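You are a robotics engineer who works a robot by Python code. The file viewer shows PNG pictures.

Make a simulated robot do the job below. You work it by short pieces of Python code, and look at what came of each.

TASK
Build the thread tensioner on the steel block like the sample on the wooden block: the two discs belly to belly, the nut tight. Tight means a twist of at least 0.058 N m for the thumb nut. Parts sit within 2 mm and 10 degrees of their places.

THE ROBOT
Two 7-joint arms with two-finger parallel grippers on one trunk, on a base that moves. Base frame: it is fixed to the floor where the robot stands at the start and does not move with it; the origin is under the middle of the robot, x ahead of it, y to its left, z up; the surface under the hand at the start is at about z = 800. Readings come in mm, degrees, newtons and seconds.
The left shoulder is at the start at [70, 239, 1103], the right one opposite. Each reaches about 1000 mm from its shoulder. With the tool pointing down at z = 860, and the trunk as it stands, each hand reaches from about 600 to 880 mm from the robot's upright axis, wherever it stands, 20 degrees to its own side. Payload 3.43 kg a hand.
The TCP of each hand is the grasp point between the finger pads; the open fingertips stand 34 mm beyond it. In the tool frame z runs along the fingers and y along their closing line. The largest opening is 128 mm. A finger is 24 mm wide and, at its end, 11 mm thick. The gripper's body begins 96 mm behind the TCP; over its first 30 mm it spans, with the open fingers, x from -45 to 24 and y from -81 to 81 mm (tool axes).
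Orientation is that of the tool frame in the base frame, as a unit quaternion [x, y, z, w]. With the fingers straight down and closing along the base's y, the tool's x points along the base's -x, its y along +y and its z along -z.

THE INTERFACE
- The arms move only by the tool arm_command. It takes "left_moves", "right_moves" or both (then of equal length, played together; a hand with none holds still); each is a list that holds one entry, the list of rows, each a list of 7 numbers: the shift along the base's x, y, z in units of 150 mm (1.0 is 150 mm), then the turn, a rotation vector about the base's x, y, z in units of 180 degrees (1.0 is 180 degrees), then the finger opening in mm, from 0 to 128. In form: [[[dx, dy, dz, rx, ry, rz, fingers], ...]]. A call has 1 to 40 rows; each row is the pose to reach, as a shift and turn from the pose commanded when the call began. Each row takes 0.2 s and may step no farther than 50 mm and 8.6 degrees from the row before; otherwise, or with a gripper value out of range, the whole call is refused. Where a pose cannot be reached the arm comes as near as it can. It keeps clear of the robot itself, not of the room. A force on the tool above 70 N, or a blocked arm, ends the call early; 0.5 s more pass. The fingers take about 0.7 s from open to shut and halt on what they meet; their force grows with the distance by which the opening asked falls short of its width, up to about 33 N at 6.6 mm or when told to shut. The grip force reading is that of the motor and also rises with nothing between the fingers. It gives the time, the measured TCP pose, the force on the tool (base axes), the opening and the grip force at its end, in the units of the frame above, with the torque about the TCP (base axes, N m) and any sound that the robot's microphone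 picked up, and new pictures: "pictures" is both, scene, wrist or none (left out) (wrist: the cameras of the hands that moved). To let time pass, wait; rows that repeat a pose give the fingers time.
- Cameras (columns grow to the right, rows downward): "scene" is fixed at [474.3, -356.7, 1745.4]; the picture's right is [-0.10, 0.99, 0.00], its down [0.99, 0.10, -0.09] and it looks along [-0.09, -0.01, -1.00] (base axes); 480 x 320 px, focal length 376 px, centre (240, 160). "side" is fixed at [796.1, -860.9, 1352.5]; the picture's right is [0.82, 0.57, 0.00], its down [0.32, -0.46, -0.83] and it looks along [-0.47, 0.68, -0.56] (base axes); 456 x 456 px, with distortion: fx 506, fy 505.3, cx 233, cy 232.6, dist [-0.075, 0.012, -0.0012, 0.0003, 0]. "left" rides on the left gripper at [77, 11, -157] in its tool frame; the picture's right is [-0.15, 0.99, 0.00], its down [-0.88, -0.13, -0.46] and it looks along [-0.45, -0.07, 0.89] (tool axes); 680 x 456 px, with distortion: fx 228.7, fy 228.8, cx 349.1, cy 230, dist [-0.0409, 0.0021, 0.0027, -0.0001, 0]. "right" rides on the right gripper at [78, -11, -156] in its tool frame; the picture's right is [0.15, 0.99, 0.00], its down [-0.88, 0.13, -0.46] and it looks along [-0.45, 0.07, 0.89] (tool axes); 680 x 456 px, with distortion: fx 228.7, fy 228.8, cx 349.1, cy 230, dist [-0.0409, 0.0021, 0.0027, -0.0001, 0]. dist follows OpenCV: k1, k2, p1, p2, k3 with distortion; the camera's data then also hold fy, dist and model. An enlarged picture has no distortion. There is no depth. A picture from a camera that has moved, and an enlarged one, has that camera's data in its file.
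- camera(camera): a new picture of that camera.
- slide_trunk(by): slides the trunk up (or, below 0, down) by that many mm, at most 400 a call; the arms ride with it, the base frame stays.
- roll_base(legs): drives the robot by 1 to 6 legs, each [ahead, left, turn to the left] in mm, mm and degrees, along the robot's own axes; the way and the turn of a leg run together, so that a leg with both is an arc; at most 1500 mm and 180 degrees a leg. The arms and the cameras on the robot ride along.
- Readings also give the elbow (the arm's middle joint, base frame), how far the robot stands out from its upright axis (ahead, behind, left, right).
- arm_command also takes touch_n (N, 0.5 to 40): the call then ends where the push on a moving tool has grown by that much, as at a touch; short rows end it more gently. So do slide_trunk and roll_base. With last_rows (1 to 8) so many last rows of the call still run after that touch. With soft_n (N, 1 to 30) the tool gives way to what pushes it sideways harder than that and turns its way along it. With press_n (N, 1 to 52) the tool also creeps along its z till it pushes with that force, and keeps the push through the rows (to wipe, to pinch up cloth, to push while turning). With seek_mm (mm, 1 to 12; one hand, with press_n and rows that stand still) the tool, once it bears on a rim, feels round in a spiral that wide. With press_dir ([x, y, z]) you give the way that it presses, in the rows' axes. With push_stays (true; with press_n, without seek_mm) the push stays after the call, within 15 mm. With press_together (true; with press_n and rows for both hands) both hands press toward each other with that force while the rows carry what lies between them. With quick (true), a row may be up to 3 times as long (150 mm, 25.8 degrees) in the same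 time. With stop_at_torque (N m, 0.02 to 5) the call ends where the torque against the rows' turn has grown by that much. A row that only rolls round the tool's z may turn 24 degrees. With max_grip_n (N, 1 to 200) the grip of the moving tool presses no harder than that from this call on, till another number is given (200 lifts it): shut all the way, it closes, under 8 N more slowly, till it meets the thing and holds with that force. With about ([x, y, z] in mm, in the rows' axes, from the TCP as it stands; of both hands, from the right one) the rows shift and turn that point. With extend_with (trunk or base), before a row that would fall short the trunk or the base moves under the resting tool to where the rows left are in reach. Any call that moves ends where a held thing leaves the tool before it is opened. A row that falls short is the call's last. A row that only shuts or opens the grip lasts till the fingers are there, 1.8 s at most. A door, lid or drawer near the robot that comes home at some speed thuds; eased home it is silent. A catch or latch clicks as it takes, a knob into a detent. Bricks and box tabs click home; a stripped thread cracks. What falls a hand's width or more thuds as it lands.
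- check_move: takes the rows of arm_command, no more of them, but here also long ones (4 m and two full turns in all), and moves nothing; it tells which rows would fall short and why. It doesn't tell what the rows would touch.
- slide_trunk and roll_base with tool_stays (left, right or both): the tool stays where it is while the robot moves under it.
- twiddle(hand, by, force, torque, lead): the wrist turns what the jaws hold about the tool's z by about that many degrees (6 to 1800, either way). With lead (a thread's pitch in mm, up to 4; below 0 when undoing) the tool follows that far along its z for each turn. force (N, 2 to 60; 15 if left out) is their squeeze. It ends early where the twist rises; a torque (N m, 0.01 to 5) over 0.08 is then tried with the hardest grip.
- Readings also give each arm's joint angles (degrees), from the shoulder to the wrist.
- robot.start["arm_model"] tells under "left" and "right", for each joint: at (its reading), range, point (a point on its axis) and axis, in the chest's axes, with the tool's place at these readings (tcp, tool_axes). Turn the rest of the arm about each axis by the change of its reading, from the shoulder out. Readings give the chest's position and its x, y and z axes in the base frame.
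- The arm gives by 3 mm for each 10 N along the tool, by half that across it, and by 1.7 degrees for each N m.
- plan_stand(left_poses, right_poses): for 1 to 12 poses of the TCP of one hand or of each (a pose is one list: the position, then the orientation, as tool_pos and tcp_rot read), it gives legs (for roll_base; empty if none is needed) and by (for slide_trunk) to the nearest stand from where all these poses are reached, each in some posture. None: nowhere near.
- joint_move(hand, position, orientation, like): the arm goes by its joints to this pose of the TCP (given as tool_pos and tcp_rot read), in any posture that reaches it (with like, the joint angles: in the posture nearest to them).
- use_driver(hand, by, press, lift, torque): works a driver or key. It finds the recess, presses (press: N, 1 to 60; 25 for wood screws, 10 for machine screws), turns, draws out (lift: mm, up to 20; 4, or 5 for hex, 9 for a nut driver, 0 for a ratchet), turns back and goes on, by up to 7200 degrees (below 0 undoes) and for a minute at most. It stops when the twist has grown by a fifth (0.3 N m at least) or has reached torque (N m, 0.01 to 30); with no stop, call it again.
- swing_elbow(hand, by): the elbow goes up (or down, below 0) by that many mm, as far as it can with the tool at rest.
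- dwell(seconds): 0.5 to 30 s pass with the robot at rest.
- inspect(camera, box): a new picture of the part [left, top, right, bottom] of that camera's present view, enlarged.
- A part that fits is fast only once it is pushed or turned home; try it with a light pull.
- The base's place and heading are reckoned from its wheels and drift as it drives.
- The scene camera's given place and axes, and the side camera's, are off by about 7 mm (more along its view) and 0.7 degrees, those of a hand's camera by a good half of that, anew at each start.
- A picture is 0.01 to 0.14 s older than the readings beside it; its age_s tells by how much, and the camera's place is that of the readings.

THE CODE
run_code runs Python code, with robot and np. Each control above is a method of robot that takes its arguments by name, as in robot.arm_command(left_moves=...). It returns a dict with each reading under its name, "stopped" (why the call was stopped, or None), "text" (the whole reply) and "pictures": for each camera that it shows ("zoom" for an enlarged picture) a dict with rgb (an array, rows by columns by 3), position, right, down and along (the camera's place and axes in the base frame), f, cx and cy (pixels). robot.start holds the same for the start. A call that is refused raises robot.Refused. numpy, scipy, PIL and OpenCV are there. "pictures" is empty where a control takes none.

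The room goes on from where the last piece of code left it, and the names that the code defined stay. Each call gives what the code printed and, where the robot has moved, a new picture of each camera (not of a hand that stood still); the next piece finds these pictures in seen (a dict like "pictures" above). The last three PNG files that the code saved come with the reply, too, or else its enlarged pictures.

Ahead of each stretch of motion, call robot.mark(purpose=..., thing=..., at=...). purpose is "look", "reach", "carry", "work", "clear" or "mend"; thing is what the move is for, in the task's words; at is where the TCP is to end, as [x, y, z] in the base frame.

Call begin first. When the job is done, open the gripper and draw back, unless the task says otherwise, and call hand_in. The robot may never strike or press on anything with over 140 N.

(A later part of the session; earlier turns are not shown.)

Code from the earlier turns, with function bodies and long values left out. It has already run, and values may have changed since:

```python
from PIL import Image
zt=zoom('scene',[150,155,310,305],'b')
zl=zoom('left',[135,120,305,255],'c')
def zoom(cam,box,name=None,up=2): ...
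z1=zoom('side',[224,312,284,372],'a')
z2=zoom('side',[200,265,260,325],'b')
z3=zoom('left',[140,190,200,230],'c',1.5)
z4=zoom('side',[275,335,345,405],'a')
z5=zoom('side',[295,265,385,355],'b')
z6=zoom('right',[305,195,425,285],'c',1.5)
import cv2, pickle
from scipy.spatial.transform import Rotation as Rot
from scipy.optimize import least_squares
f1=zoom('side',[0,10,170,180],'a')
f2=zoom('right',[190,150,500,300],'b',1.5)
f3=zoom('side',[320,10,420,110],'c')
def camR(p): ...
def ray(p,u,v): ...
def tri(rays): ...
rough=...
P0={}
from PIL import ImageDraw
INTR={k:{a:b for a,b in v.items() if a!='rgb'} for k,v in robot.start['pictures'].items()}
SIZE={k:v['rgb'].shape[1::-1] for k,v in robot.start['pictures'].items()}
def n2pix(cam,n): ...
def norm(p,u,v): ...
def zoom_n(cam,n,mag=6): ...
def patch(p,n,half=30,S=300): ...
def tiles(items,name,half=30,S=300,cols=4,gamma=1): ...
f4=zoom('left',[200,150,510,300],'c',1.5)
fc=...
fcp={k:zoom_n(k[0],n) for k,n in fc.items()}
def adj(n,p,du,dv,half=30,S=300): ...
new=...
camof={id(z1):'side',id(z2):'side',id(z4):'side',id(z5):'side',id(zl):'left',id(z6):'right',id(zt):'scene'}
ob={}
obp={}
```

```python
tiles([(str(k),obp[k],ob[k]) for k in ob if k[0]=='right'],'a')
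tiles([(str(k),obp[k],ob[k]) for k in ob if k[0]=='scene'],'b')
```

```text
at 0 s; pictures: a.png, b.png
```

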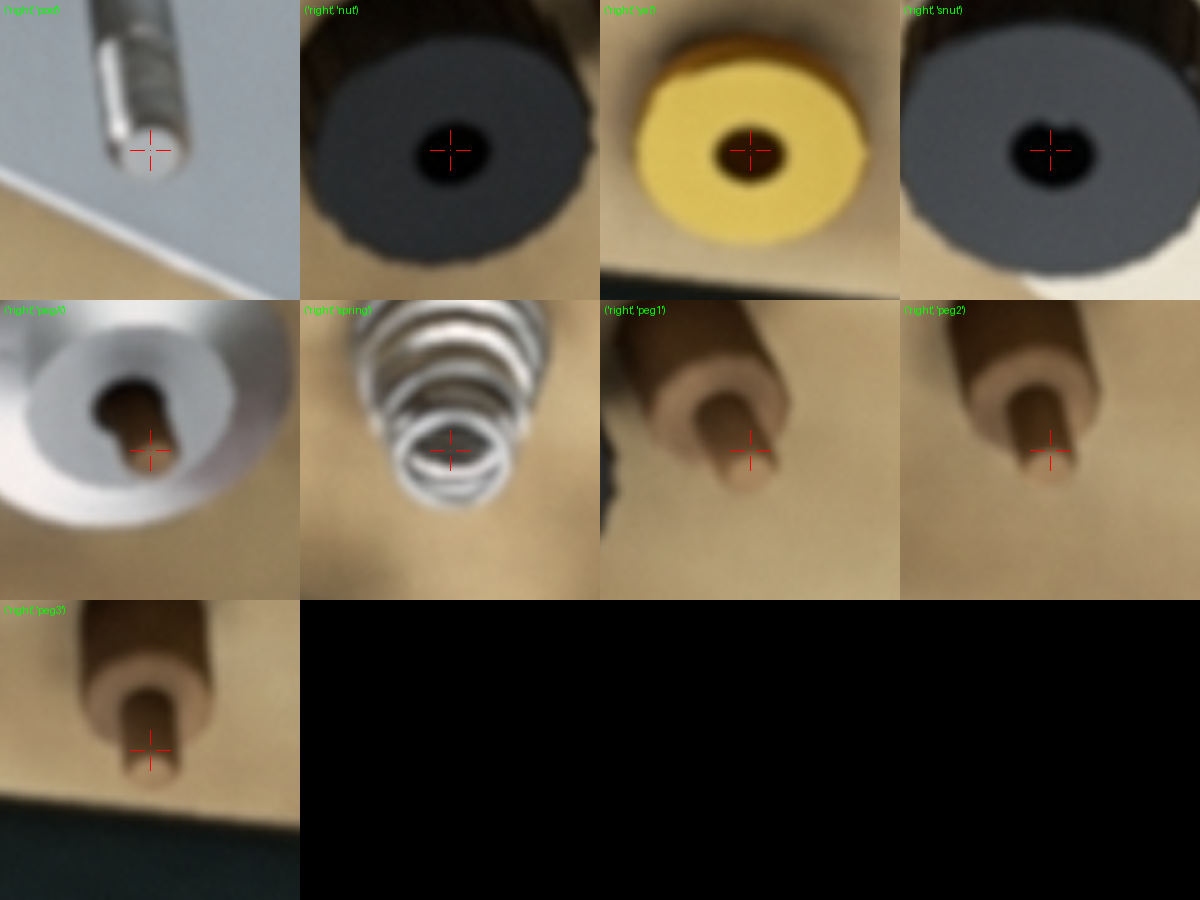

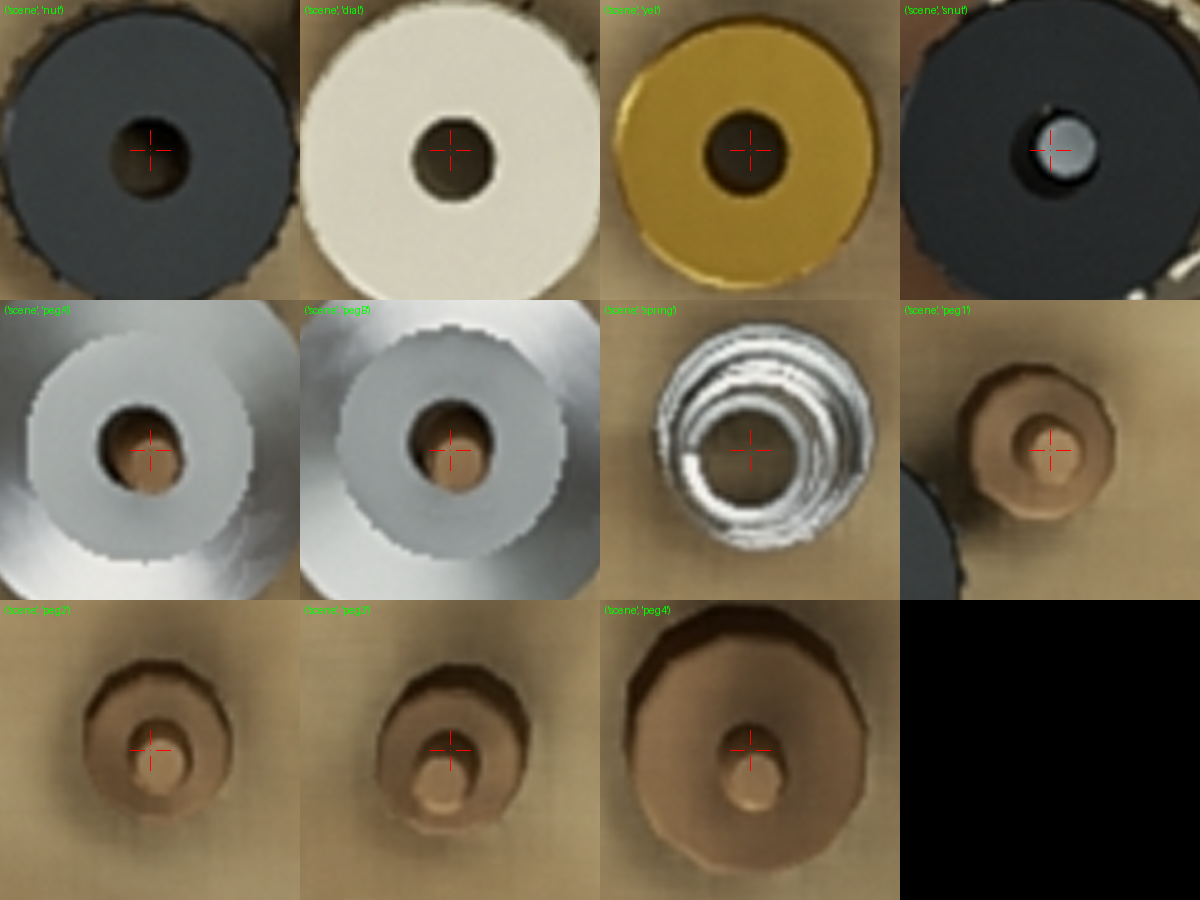

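```python
for k,d in zip(list(new),[(-8,-2),(6,13),(-3,1),(-2,32)]): fc[k]=adj(fc[k],fcp[k],*d)
A={'side':dict(post=(3,0),nut=(3,5),dial=(0,-2),yel=(1,2),snut=(1,0),pegA=(1,-1),pegB=(1,-3),spring=(0,5),peg1=(1,-1),peg2=(2,0),peg3=(-2,-2),peg4=(5,0)),
'left':dict(post=(-8,0),nut=(-1,12),dial=(1,10),yel=(-1,-1),snut=(2,4),spring=(12,8),peg1=(-19,16),peg2=(-23,16),peg3=(-17,32),pegA=(-9,1)),
'right':dict(post=(0,4),nut=(3,3),yel=(1,4),snut=(4,5),pegA=(2,9),spring=(3,10),peg1=(0,22),peg2=(0,19),peg3=(2,23)),
'scene':dict(nut=(0,8),dial=(4,9),yel=(-4,4),snut=(5,3),pegA=(4,14),pegB=(5,12),spring=(-4,9),peg1=(4,3),peg2=(11,14),peg3=(-10,33),peg4=(3,32))}
for c in A:
    for k,d in A[c].items(): ob[c,k]=adj(ob[c,k],obp[c,k],*d)
ob['scene','post']=norm(zt,220,84);obp['scene','post']=zoom_n('scene',ob['scene','post'])
# further features: block corners, sheet corner, table corner
def pix2n(cam,uv):
    return least_squares(lambda n:n2pix(cam,n)-np.array(uv),[0,0]).x
extra={('scene','sheet'):(215,283),('side','sheet'):(362,386),('scene','sheet2'):(113,251),('left','sheet2'):(135,239),('right','sheet2'):(262,263),
('left','ycl'):(446,84),('right','ycl'):(561,228),('scene','ycl'):(427,190),('side','ycl'):(338,183),
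('left','ycl2'):(596,103),('right','ycl2'):(638,262),('side','ycl2'):(409,146),
('scene','tab'):(11,51),('right','tab'):(81,28)}
for k,uv in extra.items(): ob[k]=pix2n(k[0],uv);obp[k]=zoom_n(k[0],ob[k])
ks=[('scene','post')]+list(extra)
tiles([(str(k),obp[k],ob[k]) for k in ks],'a')
```

```text
at 0 s; pictures: a.png
```

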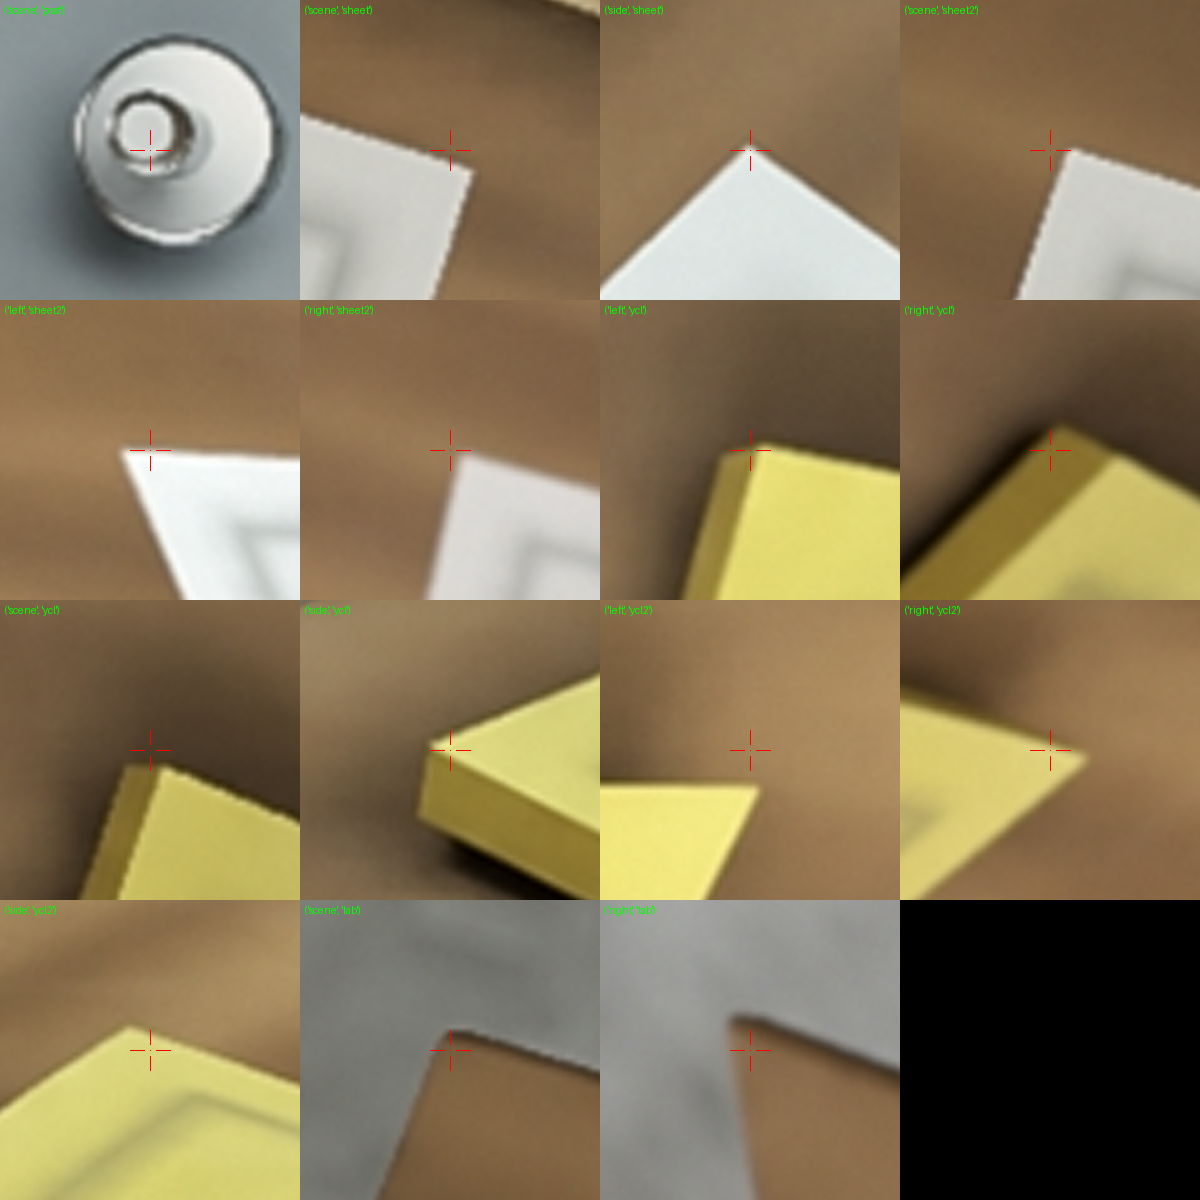

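```python
for k,d in zip(ks,[(-5,-20),(24,21),(-1,-6),(19,-2),(-30,-1),(12,2),(12,-7),(66,6),(12,16),(-22,-6),(11,37),(41,8),(-21,-24),(-4,-19),(-22,-33)]):
    ob[k]=adj(ob[k],obp[k],*d)
S0=robot.start
def tool(r,h): return np.array(r[h+'_tool_pos'],float),Rot.from_quat(r[h+'_tcp_rot']).as_matrix()
print([ (h,S0[h+'_tool_pos'],list(S0[h+'_tcp_rot'])) for h in('left','right')])
OBS=[]  # cam, pos, R, kind, data, n, sigma(rad)
def addobs(cam,p,feat,n,spx=0.7):
    OBS.append(dict(cam=cam,pos=np.array(p['position'],float),R=camR(p),feat=feat,n=np.array(n),s=spx/p['f']))
for (c,k),n in ob.items(): addobs(c,obp[c,k],k,n,2 if k in('spring','tab') else 0.7)
for (c,h,x,s),n in fc.items():
    hh={'R':'right','L':'left'}[h];t,R=tool(S0,hh)
    addobs(c,fcp[c,h,x,s],('fing',t,R,np.sign(x),s,S0[hh+'_opening']),n,2.0)
CAMS=['scene','side','left','right']
CAL={c:np.zeros(6) for c in CAMS}
def cor(cam,pos,R,cal=None):
    c=(cal or CAL)[cam]
    return pos+R.T@c[:3], Rot.from_rotvec(c[3:]).as_matrix()@R
PTS={}
def BA(verbose=True):
    global CAL,PTS,FING
    names=sorted({o['feat'] for o in OBS if isinstance(o['feat'],str)})
    for k in names:
        if k not in PTS:
            rs=[]
            for o in OBS:
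                if isinstance(o['feat'],str) and o['feat']==k:
                    d=o['R'].T@np.r_[o['n'],1];rs.append((o['pos'],d/np.linalg.norm(d)))
            PTS[k]=tri(rs)[0]
    def unpack(x):
        return {c:x[6*i:6*i+6] for i,c in enumerate(CAMS)},x[24:27],{k:x[27+3*i:30+3*i] for i,k in enumerate(names)}
    def res(x):
        cal,fg,pts=unpack(x);r=[]
        for o in OBS:
            f=o['feat']
            if isinstance(f,str): X=pts[f]
            else: X=f[1]+f[2]@np.array([f[3]*(12+fg[0]),f[4]*(f[5]/2+fg[1]),34+fg[2]])
            pos,R=cor(o['cam'],o['pos'],o['R'],cal);q=R@(X-pos)
            r+=list((q[:2]/q[2]-o['n'])/o['s'])
        for c in CAMS:
            s=1 if c in('scene','side') else .55
            r+=list(cal[c][:3]/(np.array([5,5,8])*s))+list(cal[c][3:]/(np.radians(.5)*s))
        r+=list(fg/0.5)
        return np.array(r)
    x0=np.concatenate([CAL[c] for c in CAMS]+[np.zeros(3)]+[PTS[k] for k in names])
    sol=least_squares(res,x0,x_scale='jac',loss='soft_l1',f_scale=2)
    CAL,FING,PTS=unpack(sol.x)
    sd=np.sqrt(np.diag(np.linalg.inv(sol.jac.T@sol.jac)))
    if verbose:
        for c in CAMS: print(c,CAL[c][:3],np.degrees(CAL[c][3:]))
        print('fing',FING)
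        for i,k in enumerate(names): print(k,PTS[k],sd[27+3*i:30+3*i])
        r=res(sol.x)[:2*len(OBS)].reshape(-1,2);print('rms',np.sqrt((r**2).mean()))
        for o,e in zip(OBS,r):
            if np.abs(e).max()>1.8: print(o['cam'],o['feat'] if isinstance(o['feat'],str) else o['feat'][3:],e)
BA()
```

```text
[('left', [514.5, -95.7, 1128.6], [-0.001, 1.0, 0.001, 0.001]), ('right', [316.1, -462.2, 1144.3], [0.0, 1.0, 0.001, -0.001])]
scene [ 2.64  0.02 13.42] [-0.68  0.12 -0.42]
side [ 2.22 -2.71  0.04] [-0.09  0.63 -0.37]
left [ 0.49 -0.77  5.57] [-0.2  -0.16  0.05]
right [2.08 6.07 0.39] [-0.18  0.17 -0.29]
fing [-0.25  0.85 -0.03]
dial [ 618.58 -461.79  818.55] [0.75 0.48 0.94]
nut [ 535.33 -272.77  823.18] [0.67 0.43 0.7 ]
peg1 [ 522.45 -255.77  835.22] [0.64 0.41 0.68]
peg2 [ 572.28 -324.88  835.09] [0.66 0.43 0.75]
peg3 [ 618.4  -388.01  834.81] [0.69 0.46 0.86]
peg4 [ 644.09 -286.21  835.47] [0.68 0.54 0.88]
pegA [ 585.68 -271.47  835.15] [0.65 0.44 0.74]
pegB [ 630.6  -339.71  835.34] [0.69 0.52 0.89]
post [ 465.54 -400.7   892.54] [0.54 0.34 0.66]
sheet [ 680.79 -395.95  799.08] [0.79 0.57 1.04]
sheet2 [ 626.85 -651.08  799.45] [0.93 0.7  1.28]
snut [ 551.62 -469.42  898.76] [0.58 0.38 0.8 ]
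spring [ 580.35 -407.19  829.09] [0.77 0.57 0.97]
tab [ 149.11 -979.34  798.81] [1.57 3.88 4.17]
ycl [410.21  97.53 807.53] [0.77 0.76 0.98]
ycl2 [475.53 391.87 806.7 ] [0.93 1.73 1.37]
yel [ 620.49 -417.37  819.18] [0.73 0.47 0.9 ]
rms 0.31965930293791106
at 0 s; pictures: none, as the robot has not moved
```

```python
def cpose(cam,p): return cor(cam,np.array(p['position'],float),camR(p))
def proj(cam,p,X):
    pos,R=cpose(cam,p);q=(np.atleast_2d(X)-pos)@R.T
    return np.c_[q[:,0]/q[:,2]*p['f']+p['cx'],q[:,1]/q[:,2]*p['f']+p['cy']]
def cray(cam,p,u,v):
    pos,R=cpose(cam,p);d=R.T@np.r_[norm(p,u,v),1];return pos,d/np.linalg.norm(d)
def onz(cam,p,u,v,z):
    o,d=cray(cam,p,u,v);return o+d*(z-o[2])/d[2]
def axis_rz(cam,p,u,v,xy):
    # closest approach of a ray to a vertical axis: signed radius, height
    o,d=cray(cam,p,u,v);t=np.dot(np.array(xy[:2])-o[:2],d[:2])/np.dot(d[:2],d[:2]);X=o+t*d
    e=X[:2]-xy[:2];return np.array([(d[1]*e[0]-d[0]*e[1])/np.linalg.norm(d[:2]),X[2]])
def front_z(cam,p,u,v,xy,r):
    o,d=cray(cam,p,u,v);n=np.linalg.norm(d[:2]);t=np.dot(np.array(xy[:2])-o[:2],d[:2])/n**2-r/n;return (o+t*d)[2]
def meas(lab,p,xy,L,Rr,fronts,s=2):
    a=axis_rz('side',p,L[0]/s,L[1]/s,xy);b=axis_rz('side',p,Rr[0]/s,Rr[1]/s,xy);r=(b[0]-a[0])/2
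    print(lab,'dia %.1f off %.2f z %.1f'%(2*r,(a[0]+b[0])/2,(a[1]+b[1])/2),[round(front_z('side',p,u/s,v/s,xy,r),1) for u,v in fronts])
P=PTS
meas('post',z2,P['post'],(420,330),(483,330),[(449,236),(451,328),(455,550)])
meas('boss',z2,P['post'],(374,545),(538,540),[(456,592),(458,718)])
meas('snut',z1,P['snut'],(308,245),(594,245),[(451,343),(451,434),(451,495)])
meas('syel',z1,P['snut'],(326,550),(571,555),[(448,632),(448,657)])
meas('sdiscB',z1,P['snut'],(274,590),(621,590),[(448,714),(448,724),(448,770),(448,780)])
meas('sboss',z1,P['snut'],(357,770),(536,770),[(447,835)])
meas('nut',z5,P['nut'],(81,208),(232,208),[(155,258),(153,302)])
meas('discA',z5,P['pegA'],(348,305),(543,315),[(445,373),(445,380)])
meas('discA flat',z5,P['pegA'],(388,293),(506,298),[(446,334)])
meas('discB',z5,P['pegB'],(428,655),(641,668),[(530,735),(530,744)])
meas('discB flat',z5,P['pegB'],(468,668),(596,676),[(530,718)])
meas('discB hole',z5,P['pegB'],(509,670),(557,673),[])
meas('dial',z4,P['dial'],(195,695),(443,705),[(317,798),(316,836)])
meas('dial hole',z4,P['dial'],(285,691),(352,695),[])
meas('yel',z4,P['yel'],(435,418),(634,428),[(531,497),(530,513)])
meas('yel hole',z4,P['yel'],(503,412),(567,416),[])
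meas('spring top',z4,P['spring'],(208,130),(303,132),[(255,172)])
meas('spring bot',z4,P['spring'],(168,235),(331,240),[(250,303)])
meas('nut hole',z1,P['snut'],(412,236),(491,236),[])
a=zoom('side',[300,352,334,386],'a');b=zoom('side',[277,333,311,367],'b');c=zoom('left',[185,200,245,240],'c',1.5)
```

```text
post dia 6.1 off 0.05 z 877.2 [np.float64(891.4), np.float64(880.0), np.float64(851.7)]
boss dia 16.1 off 0.08 z 850.1 [np.float64(850.8), np.float64(834.2)]
snut dia 24.0 off -0.01 z 898.0 [np.float64(898.4), np.float64(887.8), np.float64(880.5)]
syel dia 21.2 off 0.20 z 861.0 [np.float64(862.4), np.float64(859.3)]
sdiscB dia 30.2 off 0.16 z 856.6 [np.float64(857.2), np.float64(856.0), np.float64(850.2), np.float64(849.0)]
sboss dia 15.9 off 0.34 z 833.2 [np.float64(833.7)]
nut dia 24.1 off -0.19 z 822.8 [np.float64(822.3), np.float64(813.0)]
discA dia 29.9 off -0.36 z 824.8 [np.float64(824.6), np.float64(823.2)]
discA flat dia 18.1 off -0.39 z 827.6 [np.float64(827.4)]
discB dia 29.6 off -0.24 z 829.8 [np.float64(829.5), np.float64(827.8)]
discB flat dia 17.8 off -0.28 z 827.4 [np.float64(827.0)]
discB hole dia 6.7 off -0.12 z 827.4 []
dial dia 25.0 off 0.15 z 817.8 [np.float64(817.9), np.float64(812.0)]
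dial hole dia 6.8 off 0.09 z 818.5 []
yel dia 20.8 off 0.01 z 818.1 [np.float64(818.3), np.float64(815.8)]
yel hole dia 6.7 off -0.01 z 819.3 []
spring top dia 10.3 off -0.06 z 829.3 [np.float64(828.4)]
spring bot dia 17.9 off 0.21 z 812.7 [np.float64(811.9)]
nut hole dia 6.6 off 0.03 z 898.8 []
at 0 s; pictures: a.png, b.png, c.png
```

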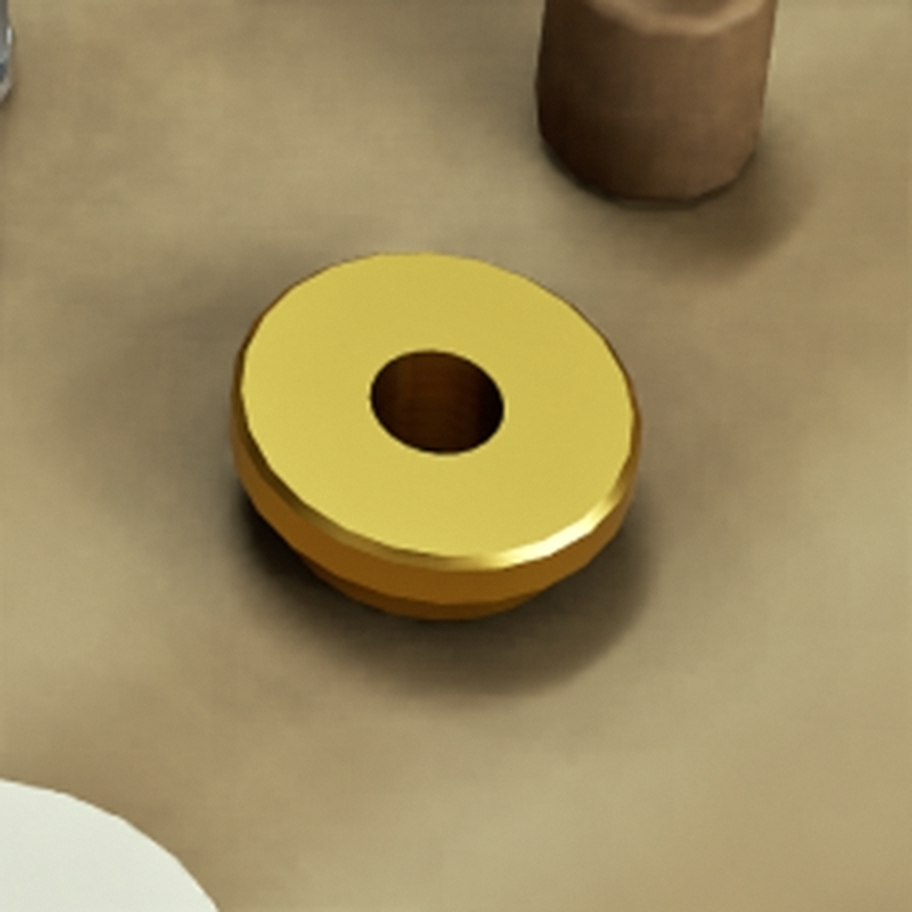

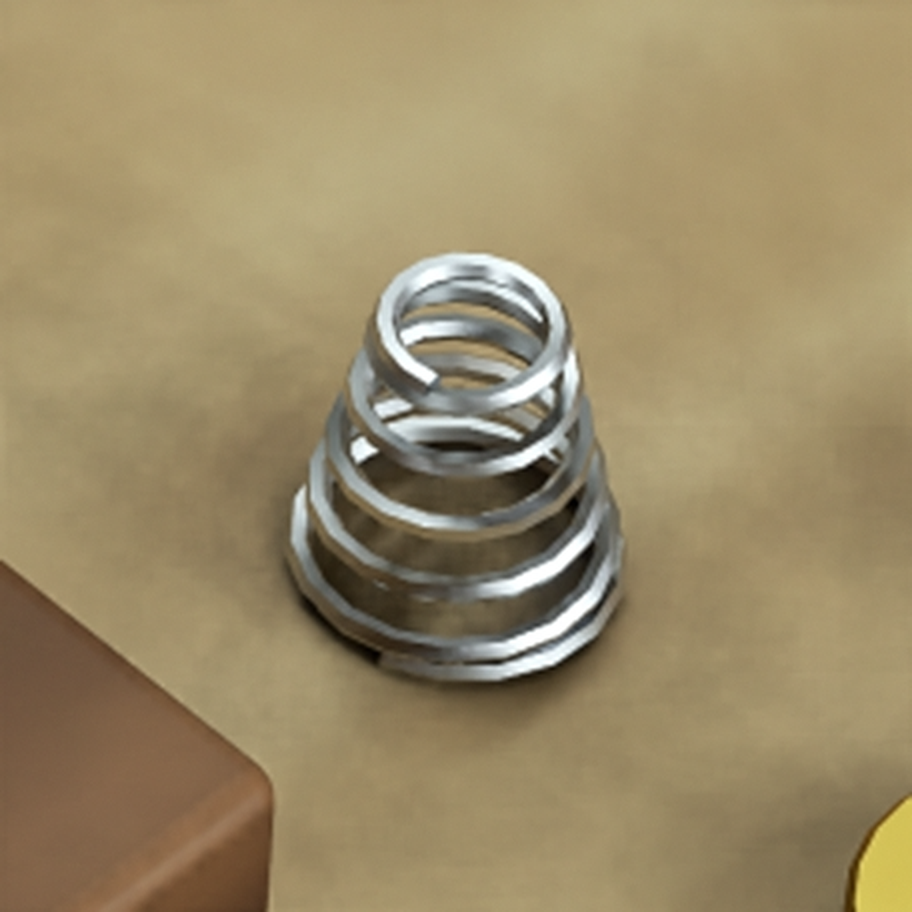

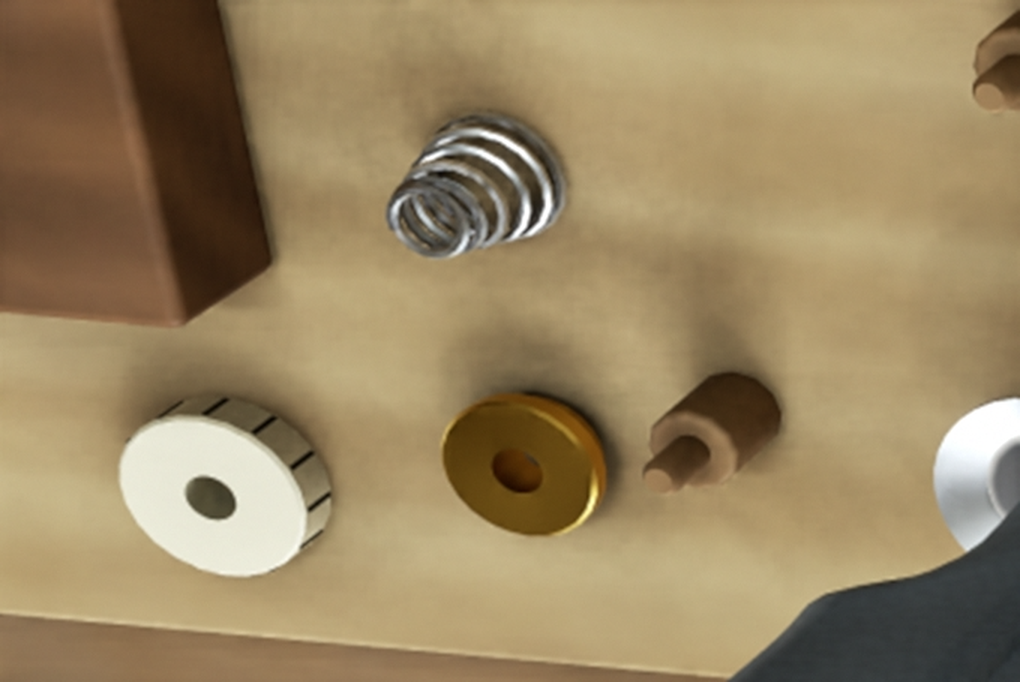

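```python
RD=np.diag([-1.,1,-1])
def Ryaw(a): return Rot.from_euler('z',a,degrees=True).as_matrix()@RD
LAST=S0
def path(pts,rad=25):
    pts=[np.array(p,float) for p in pts];out=[pts[0]]
    for a,b,c in zip(pts,pts[1:],pts[2:]):
        la,lc=np.linalg.norm(a-b),np.linalg.norm(c-b)
        p=b+(a-b)/la*min(rad,la*.5);q=b+(c-b)/lc*min(rad,lc*.5)
        for t in np.linspace(0,1,12): out.append((1-t)**2*p+2*t*(1-t)*b+t*t*q)
    out.append(pts[-1]);return np.array(out)
def mkrows(way,yaw=None,op=None,op0=None,step=36,rad=25,nmin=2,tw=(0,1),ow=(0,1),Rt=None):
    t0,R0=tool(LAST,'right');pl=path([t0]+list(way),rad)
    s=np.r_[0,np.cumsum(np.linalg.norm(np.diff(pl,axis=0),axis=1))]
    if Rt is None and yaw is not None: Rt=Ryaw(yaw)
    rv=np.zeros(3) if Rt is None else Rot.from_matrix(Rt@R0.T).as_rotvec(degrees=True)
    if op0 is None: op0=op
    for N in range(nmin,41):
        u=np.arange(0,N+1)/N;e=0.75*(3*u*u-2*u**3)+0.25*u
        X=np.c_[[np.interp(e*s[-1],s,pl[:,i]) for i in range(3)]].T
        w=np.clip((u-tw[0])/(tw[1]-tw[0]),0,1);g=np.clip((u-ow[0])/(ow[1]-ow[0]),0,1)
        if np.linalg.norm(np.diff(X,axis=0),axis=1).max()<=step and np.diff(w).max()*np.linalg.norm(rv)<=8.2: break
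    return [[float(v) for v in np.r_[(X[i]-t0)/150,rv*w[i]/180,op0+(op-op0)*g[i]]] for i in range(1,N+1)]
def show(r):
    t,R=tool(r,'right');e=Rot.from_matrix(R@RD.T).as_euler('zyx',degrees=True)
    print('t',r['time'],'pos',t,'yaw/tilt',e,'F',r['right_ft_force'],'T',r['right_wrist_torque'],'op',r['right_opening'],'g',r['right_grip_force'],'stop',r['stopped'],{k:v for k,v in r.items() if k not in S0})
def run(rows,**kw):
    global LAST
    LAST=robot.arm_command(right_moves=[rows],**kw);show(LAST);return LAST
def fingers_poly(xy,yaw,op,z):
    R=Ryaw(yaw);out=[]
    for s in(1,-1):
        out.append(np.array([np.r_[xy[:2],z]+R@np.array([x,s*y,0]) for x,y in((12,op/2),(12,op/2+11),(-12,op/2+11),(-12,op/2),(12,op/2))]))
    return out
def circ(c,r,n=72):
    a=np.linspace(0,2*np.pi,n+1);return np.c_[c[0]+r*np.cos(a),c[1]+r*np.sin(a),np.full(n+1,c[2])]
def overlay(cam,p,polys,name,up=2,gamma=1):
    im=Image.fromarray((255*(p['rgb']/255.)**gamma).astype(np.uint8));im=im.resize((int(im.width*up),int(im.height*up)),Image.LANCZOS);im=np.array(im)
    cols=[(255,0,0),(0,255,0),(0,120,255),(255,0,255),(0,255,255),(255,160,0)]
    for i,X in enumerate(polys):
        uv=proj(cam,p,X)*up-0.5
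        cv2.polylines(im,[np.round(uv*16).astype(np.int32)],False,cols[i%6],1,cv2.LINE_AA,4)
    Image.fromarray(im).save(name+'.png')
zz=zoom('scene',[170,200,290,285])
pol=[]
for k,y,o in(('pegA',-54,42),('pegB',-54,42),('yel',-54,33),('spring',-70,30),('dial',-54,37),('nut',-53,36)): pol+=fingers_poly(P[k],y,o,825)
overlay('scene',zz,pol,'a',2.5)
rowsA=mkrows([[P['pegA'][0]-10,P['pegA'][1]-10,925],[P['pegA'][0],P['pegA'][1],880]],-54,42,128,step=46,rad=60,tw=(0,.85),ow=(0,.8))
print(len(rowsA));print(robot.check_move(right_moves=[rowsA])['text'])
t0,_=tool(S0,'right')
chk=[]
for k,y in(('pegA',-54),('post',-54),('pegB',-54),('yel',-54),('spring',-70),('dial',-54),('nut',-54),('post',-54)):
    chk.append(list((np.r_[P[k][:2],935 if k=='post' else 846]-t0)/150)+[0,0,y/180,40])
print(robot.check_move(right_moves=[chk])['text'])
```

```text
13
every row is in reach
every row is in reach
at 0 s; pictures: scene, side, a.png
```

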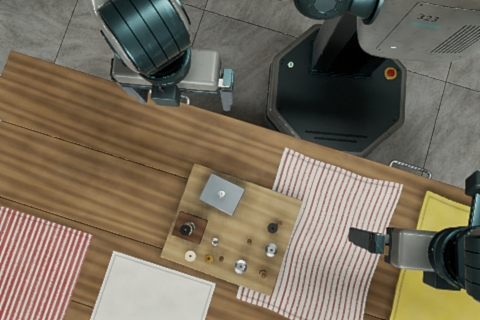

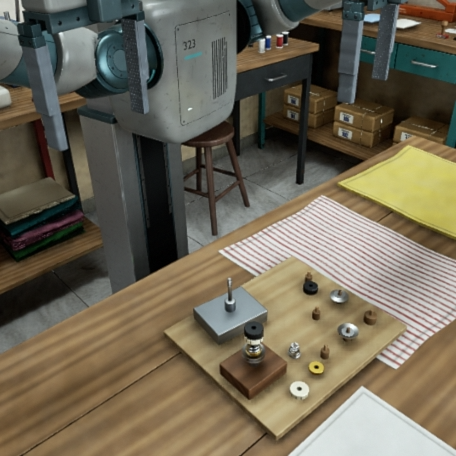

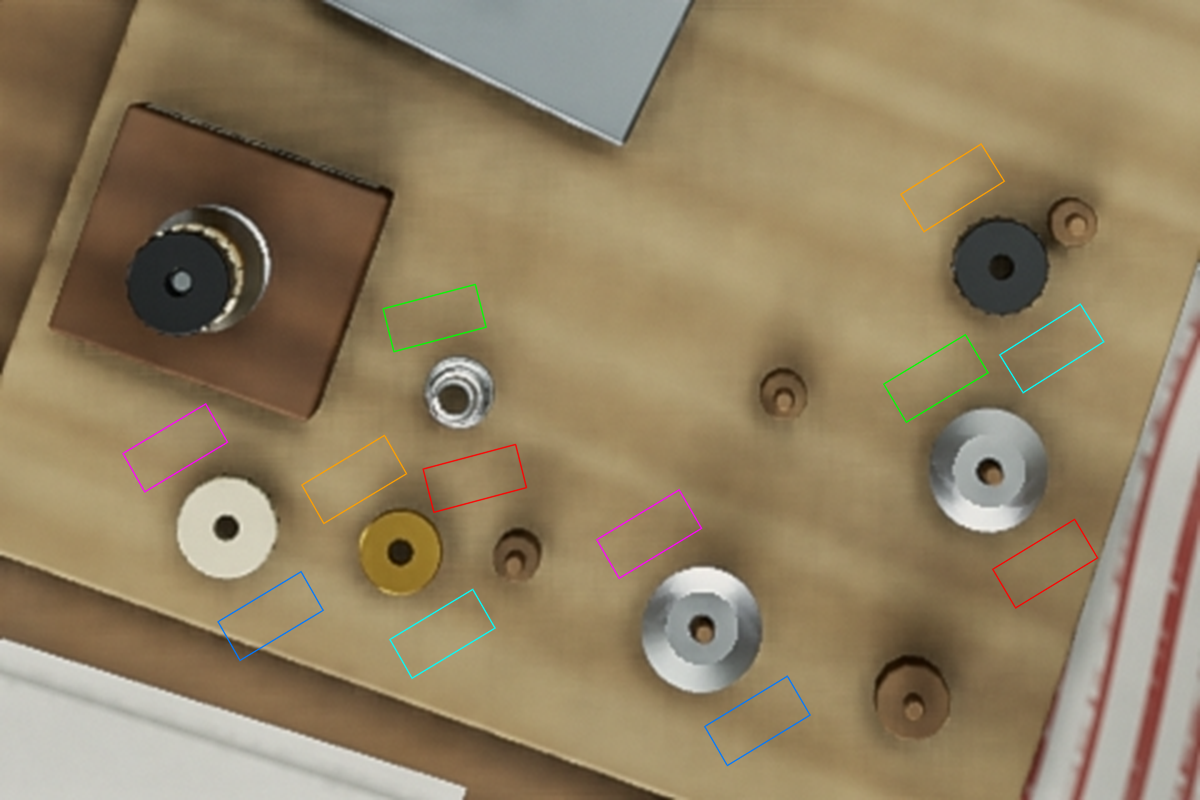

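```python
robot.mark(purpose='reach',thing='lower disc',at=[float(P['pegA'][0]),float(P['pegA'][1]),854.0])
r=run(rowsA);print(r['text'])
def nof(cam,X):
    p=robot.camera(camera=cam)['pictures'][cam];pos,R=cpose(cam,p);q=R@(np.array(X)-pos);return q[:2]/q[2]
def zoom_at(cam,X,mag=6): return zoom_n(cam,nof(cam,X),mag)
def npred(cam,p,X):
    pos,R=cpose(cam,p);q=R@(np.array(X)-pos);return q[:2]/q[2]
def fpt(r,sx,sy):
    t,R=tool(r,'right');return t+R@np.array([sx*(12+FING[0]),sy*(r['right_opening']/2+FING[1]),34+FING[2]])
items=[]
for k in('post','nut','peg1','peg2','pegA','peg3','pegB','snut','yel'):
    p=zoom_at('right',P[k]);items.append(('right',k,p,npred('right',p,P[k])))
t,R=tool(LAST,'right')
for cam,lst in(('right',[(1,-1),(1,1),(-1,-1),(-1,1)]),('side',[(-1,-1),(-1,1)])):
    for sx,sy in lst:
        X=fpt(LAST,sx,sy);p=zoom_at(cam,X);items.append((cam,('fing',t,R,sx,sy,LAST['right_opening']),p,npred(cam,p,X)))
def lab(i): return i[0]+' '+(i[1] if isinstance(i[1],str) else str(i[1][3:5]))
tiles([(lab(i),i[2],i[3]) for i in items],'a',gamma=.7)
```

```text
t 3.9 pos [ 584.1 -271.   881. ] yaw/tilt [-53.9    0.21  -0.15] F [-0.5, 0.4, -0.6] T [-0.01, -0.01, 0.0] op 42.2 g 0.1 stop None {"right joints allow a turn about the tool's z of": [250.0, -100.0]}
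time: 3.9
left_tool_pos: [514.6, -95.6, 1128.6]
left_tcp_rot: [-0.001, 1.0, 0.002, 0.0]
left_ft_force: [0.6, 0.2, -0.1]
left_wrist_torque: [-0.02, 0.04, -0.03]
left_opening: 127.7
left_grip_force: 0.0
left_joint angles: [114.4, 3.0, -80.6, 85.0, -66.3, 101.9, -93.4]
left_elbow: [459.8, 229.6, 1283.7]
right_tool_pos: [584.1, -271.0, 881.0]
right_tcp_rot: [0.453, 0.891, -0.002, -0.001]
right_ft_force: [-0.5, 0.4, -0.6]
right_wrist_torque: [-0.01, -0.01, 0.0]
right_opening: 42.2
right_grip_force: 0.1
right_joint angles: [-53.6, 144.4, 37.3, 107.4, -66.7, 56.4, -75.2]
right_elbow: [376.1, -473.7, 1295.0]
right joints allow a turn about the tool's z of: [250.0, -100.0]
trunk travel left (down, up): [-583.0, 357.0]
robot x, y, heading: [-0.6, -3.2, 0.2]
stands out: [651.0, 299.0, 307.0, 561.0]
chest position: [4.7, -1.7, 1103.1]
chest axes: [[1.0, 0.0, -0.0043], [0.0, 1.0, 0.0013], [0.0043, -0.0013, 1.0]]
at 4 s; pictures: scene, right, side, a.png
```

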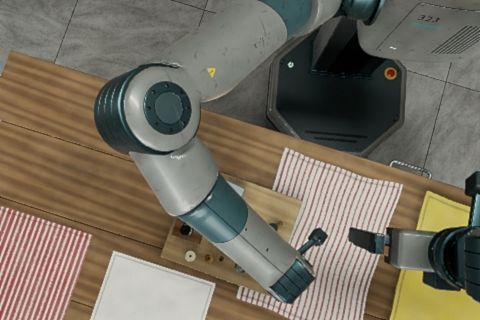

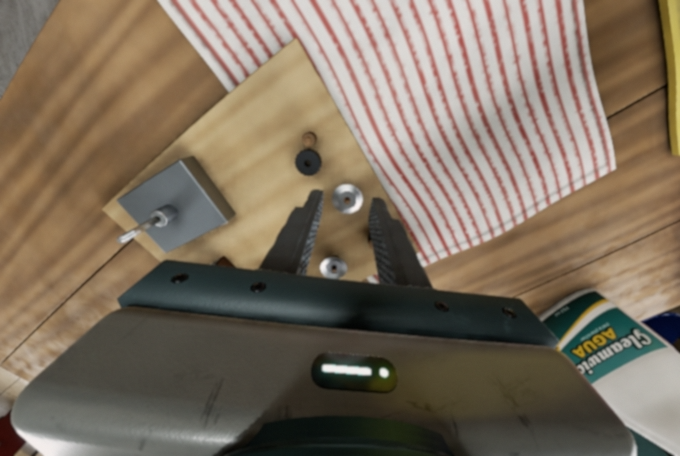

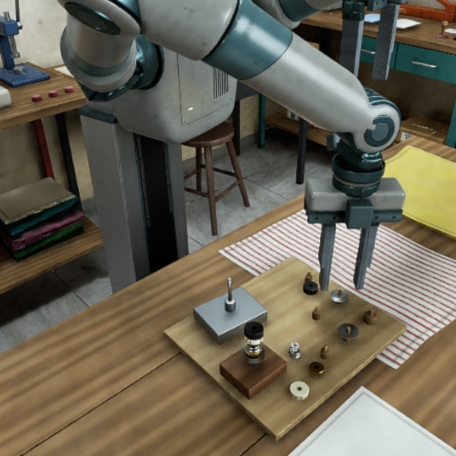

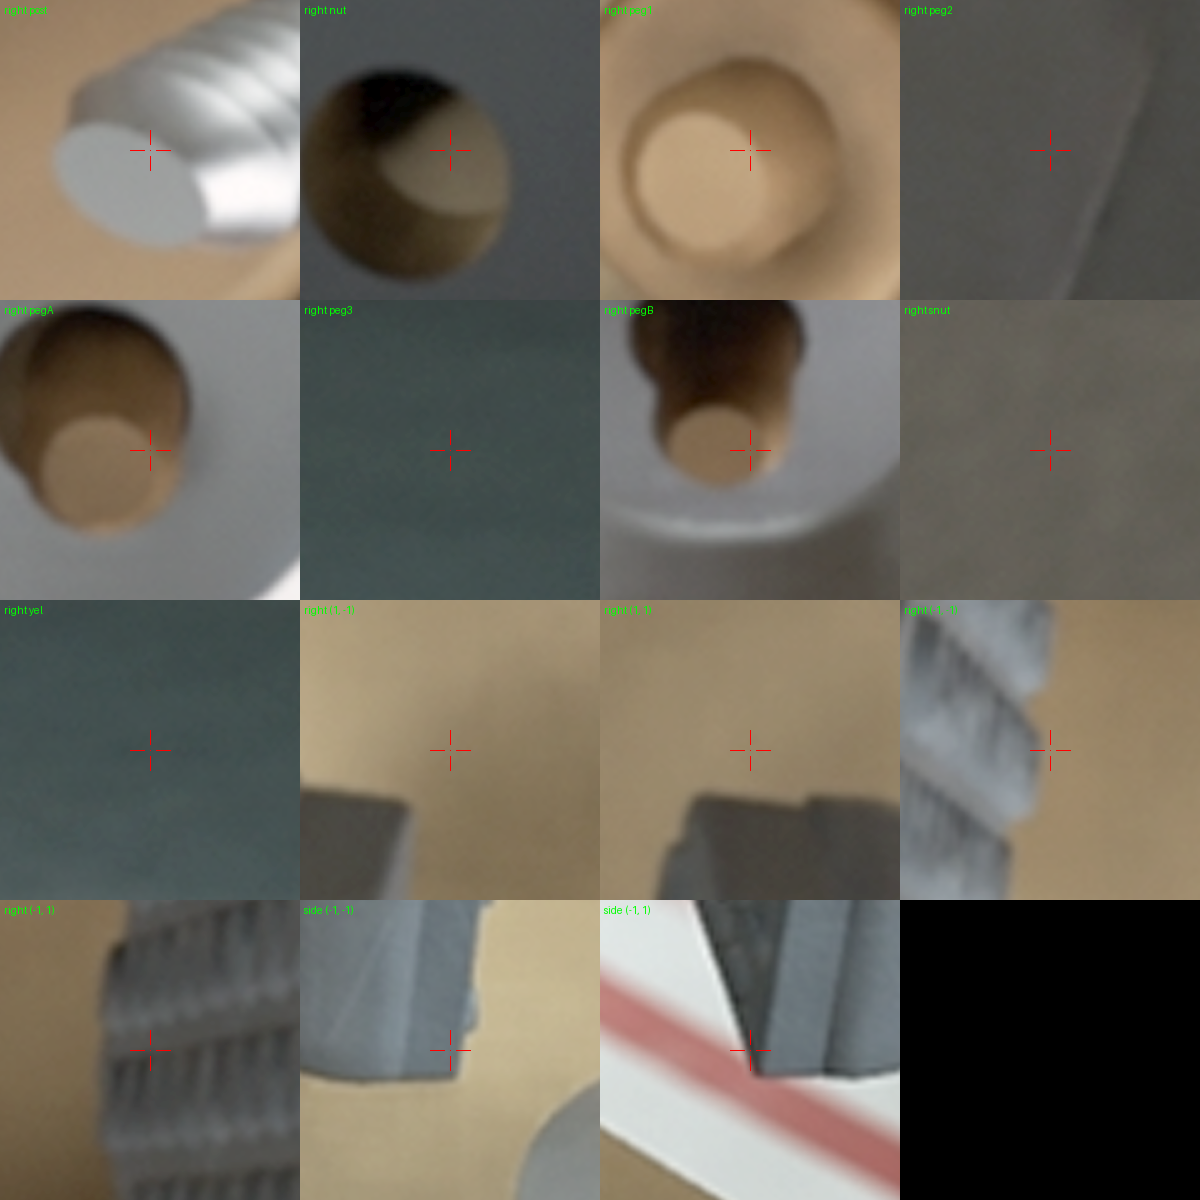

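```python
for r_,p_ in((S0,S0['pictures']['right']),(S0,fcp['right','R',12,1]),(LAST,items[0][2]),(LAST,items[9][2]),(LAST,seen['right'])):
    t,R=tool(r_,'right');print(R.T@(p_['position']-t),np.round((camR(p_)@R).ravel()*100,2),p_['f'],p_['cx'],p_['cy'],p_['age_s'])
items2=[]
for i in items:
    p=zoom_n(i[0],i[3]);X=P[i[1]] if isinstance(i[1],str) else fpt(LAST,*i[1][3:5])
    items2.append((i[0],i[1],p,npred(i[0],p,X)))
tiles([(lab(i),i[2],i[3]) for i in items2],'a',gamma=.7)
p=zoom('right',[290,165,404,241],'b',1.7)
p=zoom('side',[305,245,381,321],'c')
```

```text
[  79.51  -10.49 -156.96] [ 14.54  98.94   0.19 -87.96  13.02 -45.75 -45.29   6.48  88.92] 228.7 349.1 230.0 0.104
[  79.51  -10.49 -156.96] [ 14.54  98.94   0.19 -87.96  13.02 -45.75 -45.29   6.48  88.92] 1345.1 -81.0 384.6 0.104
[  76.85  -12.23 -155.55] [ 14.75  98.91  -0.06 -88.05  13.1  -45.55 -45.04   6.77  89.02] 1199.5 1609.8 178.0 0.12
[  76.85  -12.23 -155.55] [ 14.75  98.91  -0.06 -88.05  13.1  -45.55 -45.04   6.77  89.02] 1351.8 487.6 473.2 0.12
[  76.85  -12.23 -155.55] [ 14.75  98.91  -0.06 -88.05  13.1  -45.55 -45.04   6.77  89.02] 228.7 349.1 230.0 0.12
at 4 s; pictures: a.png, b.png, c.png
```

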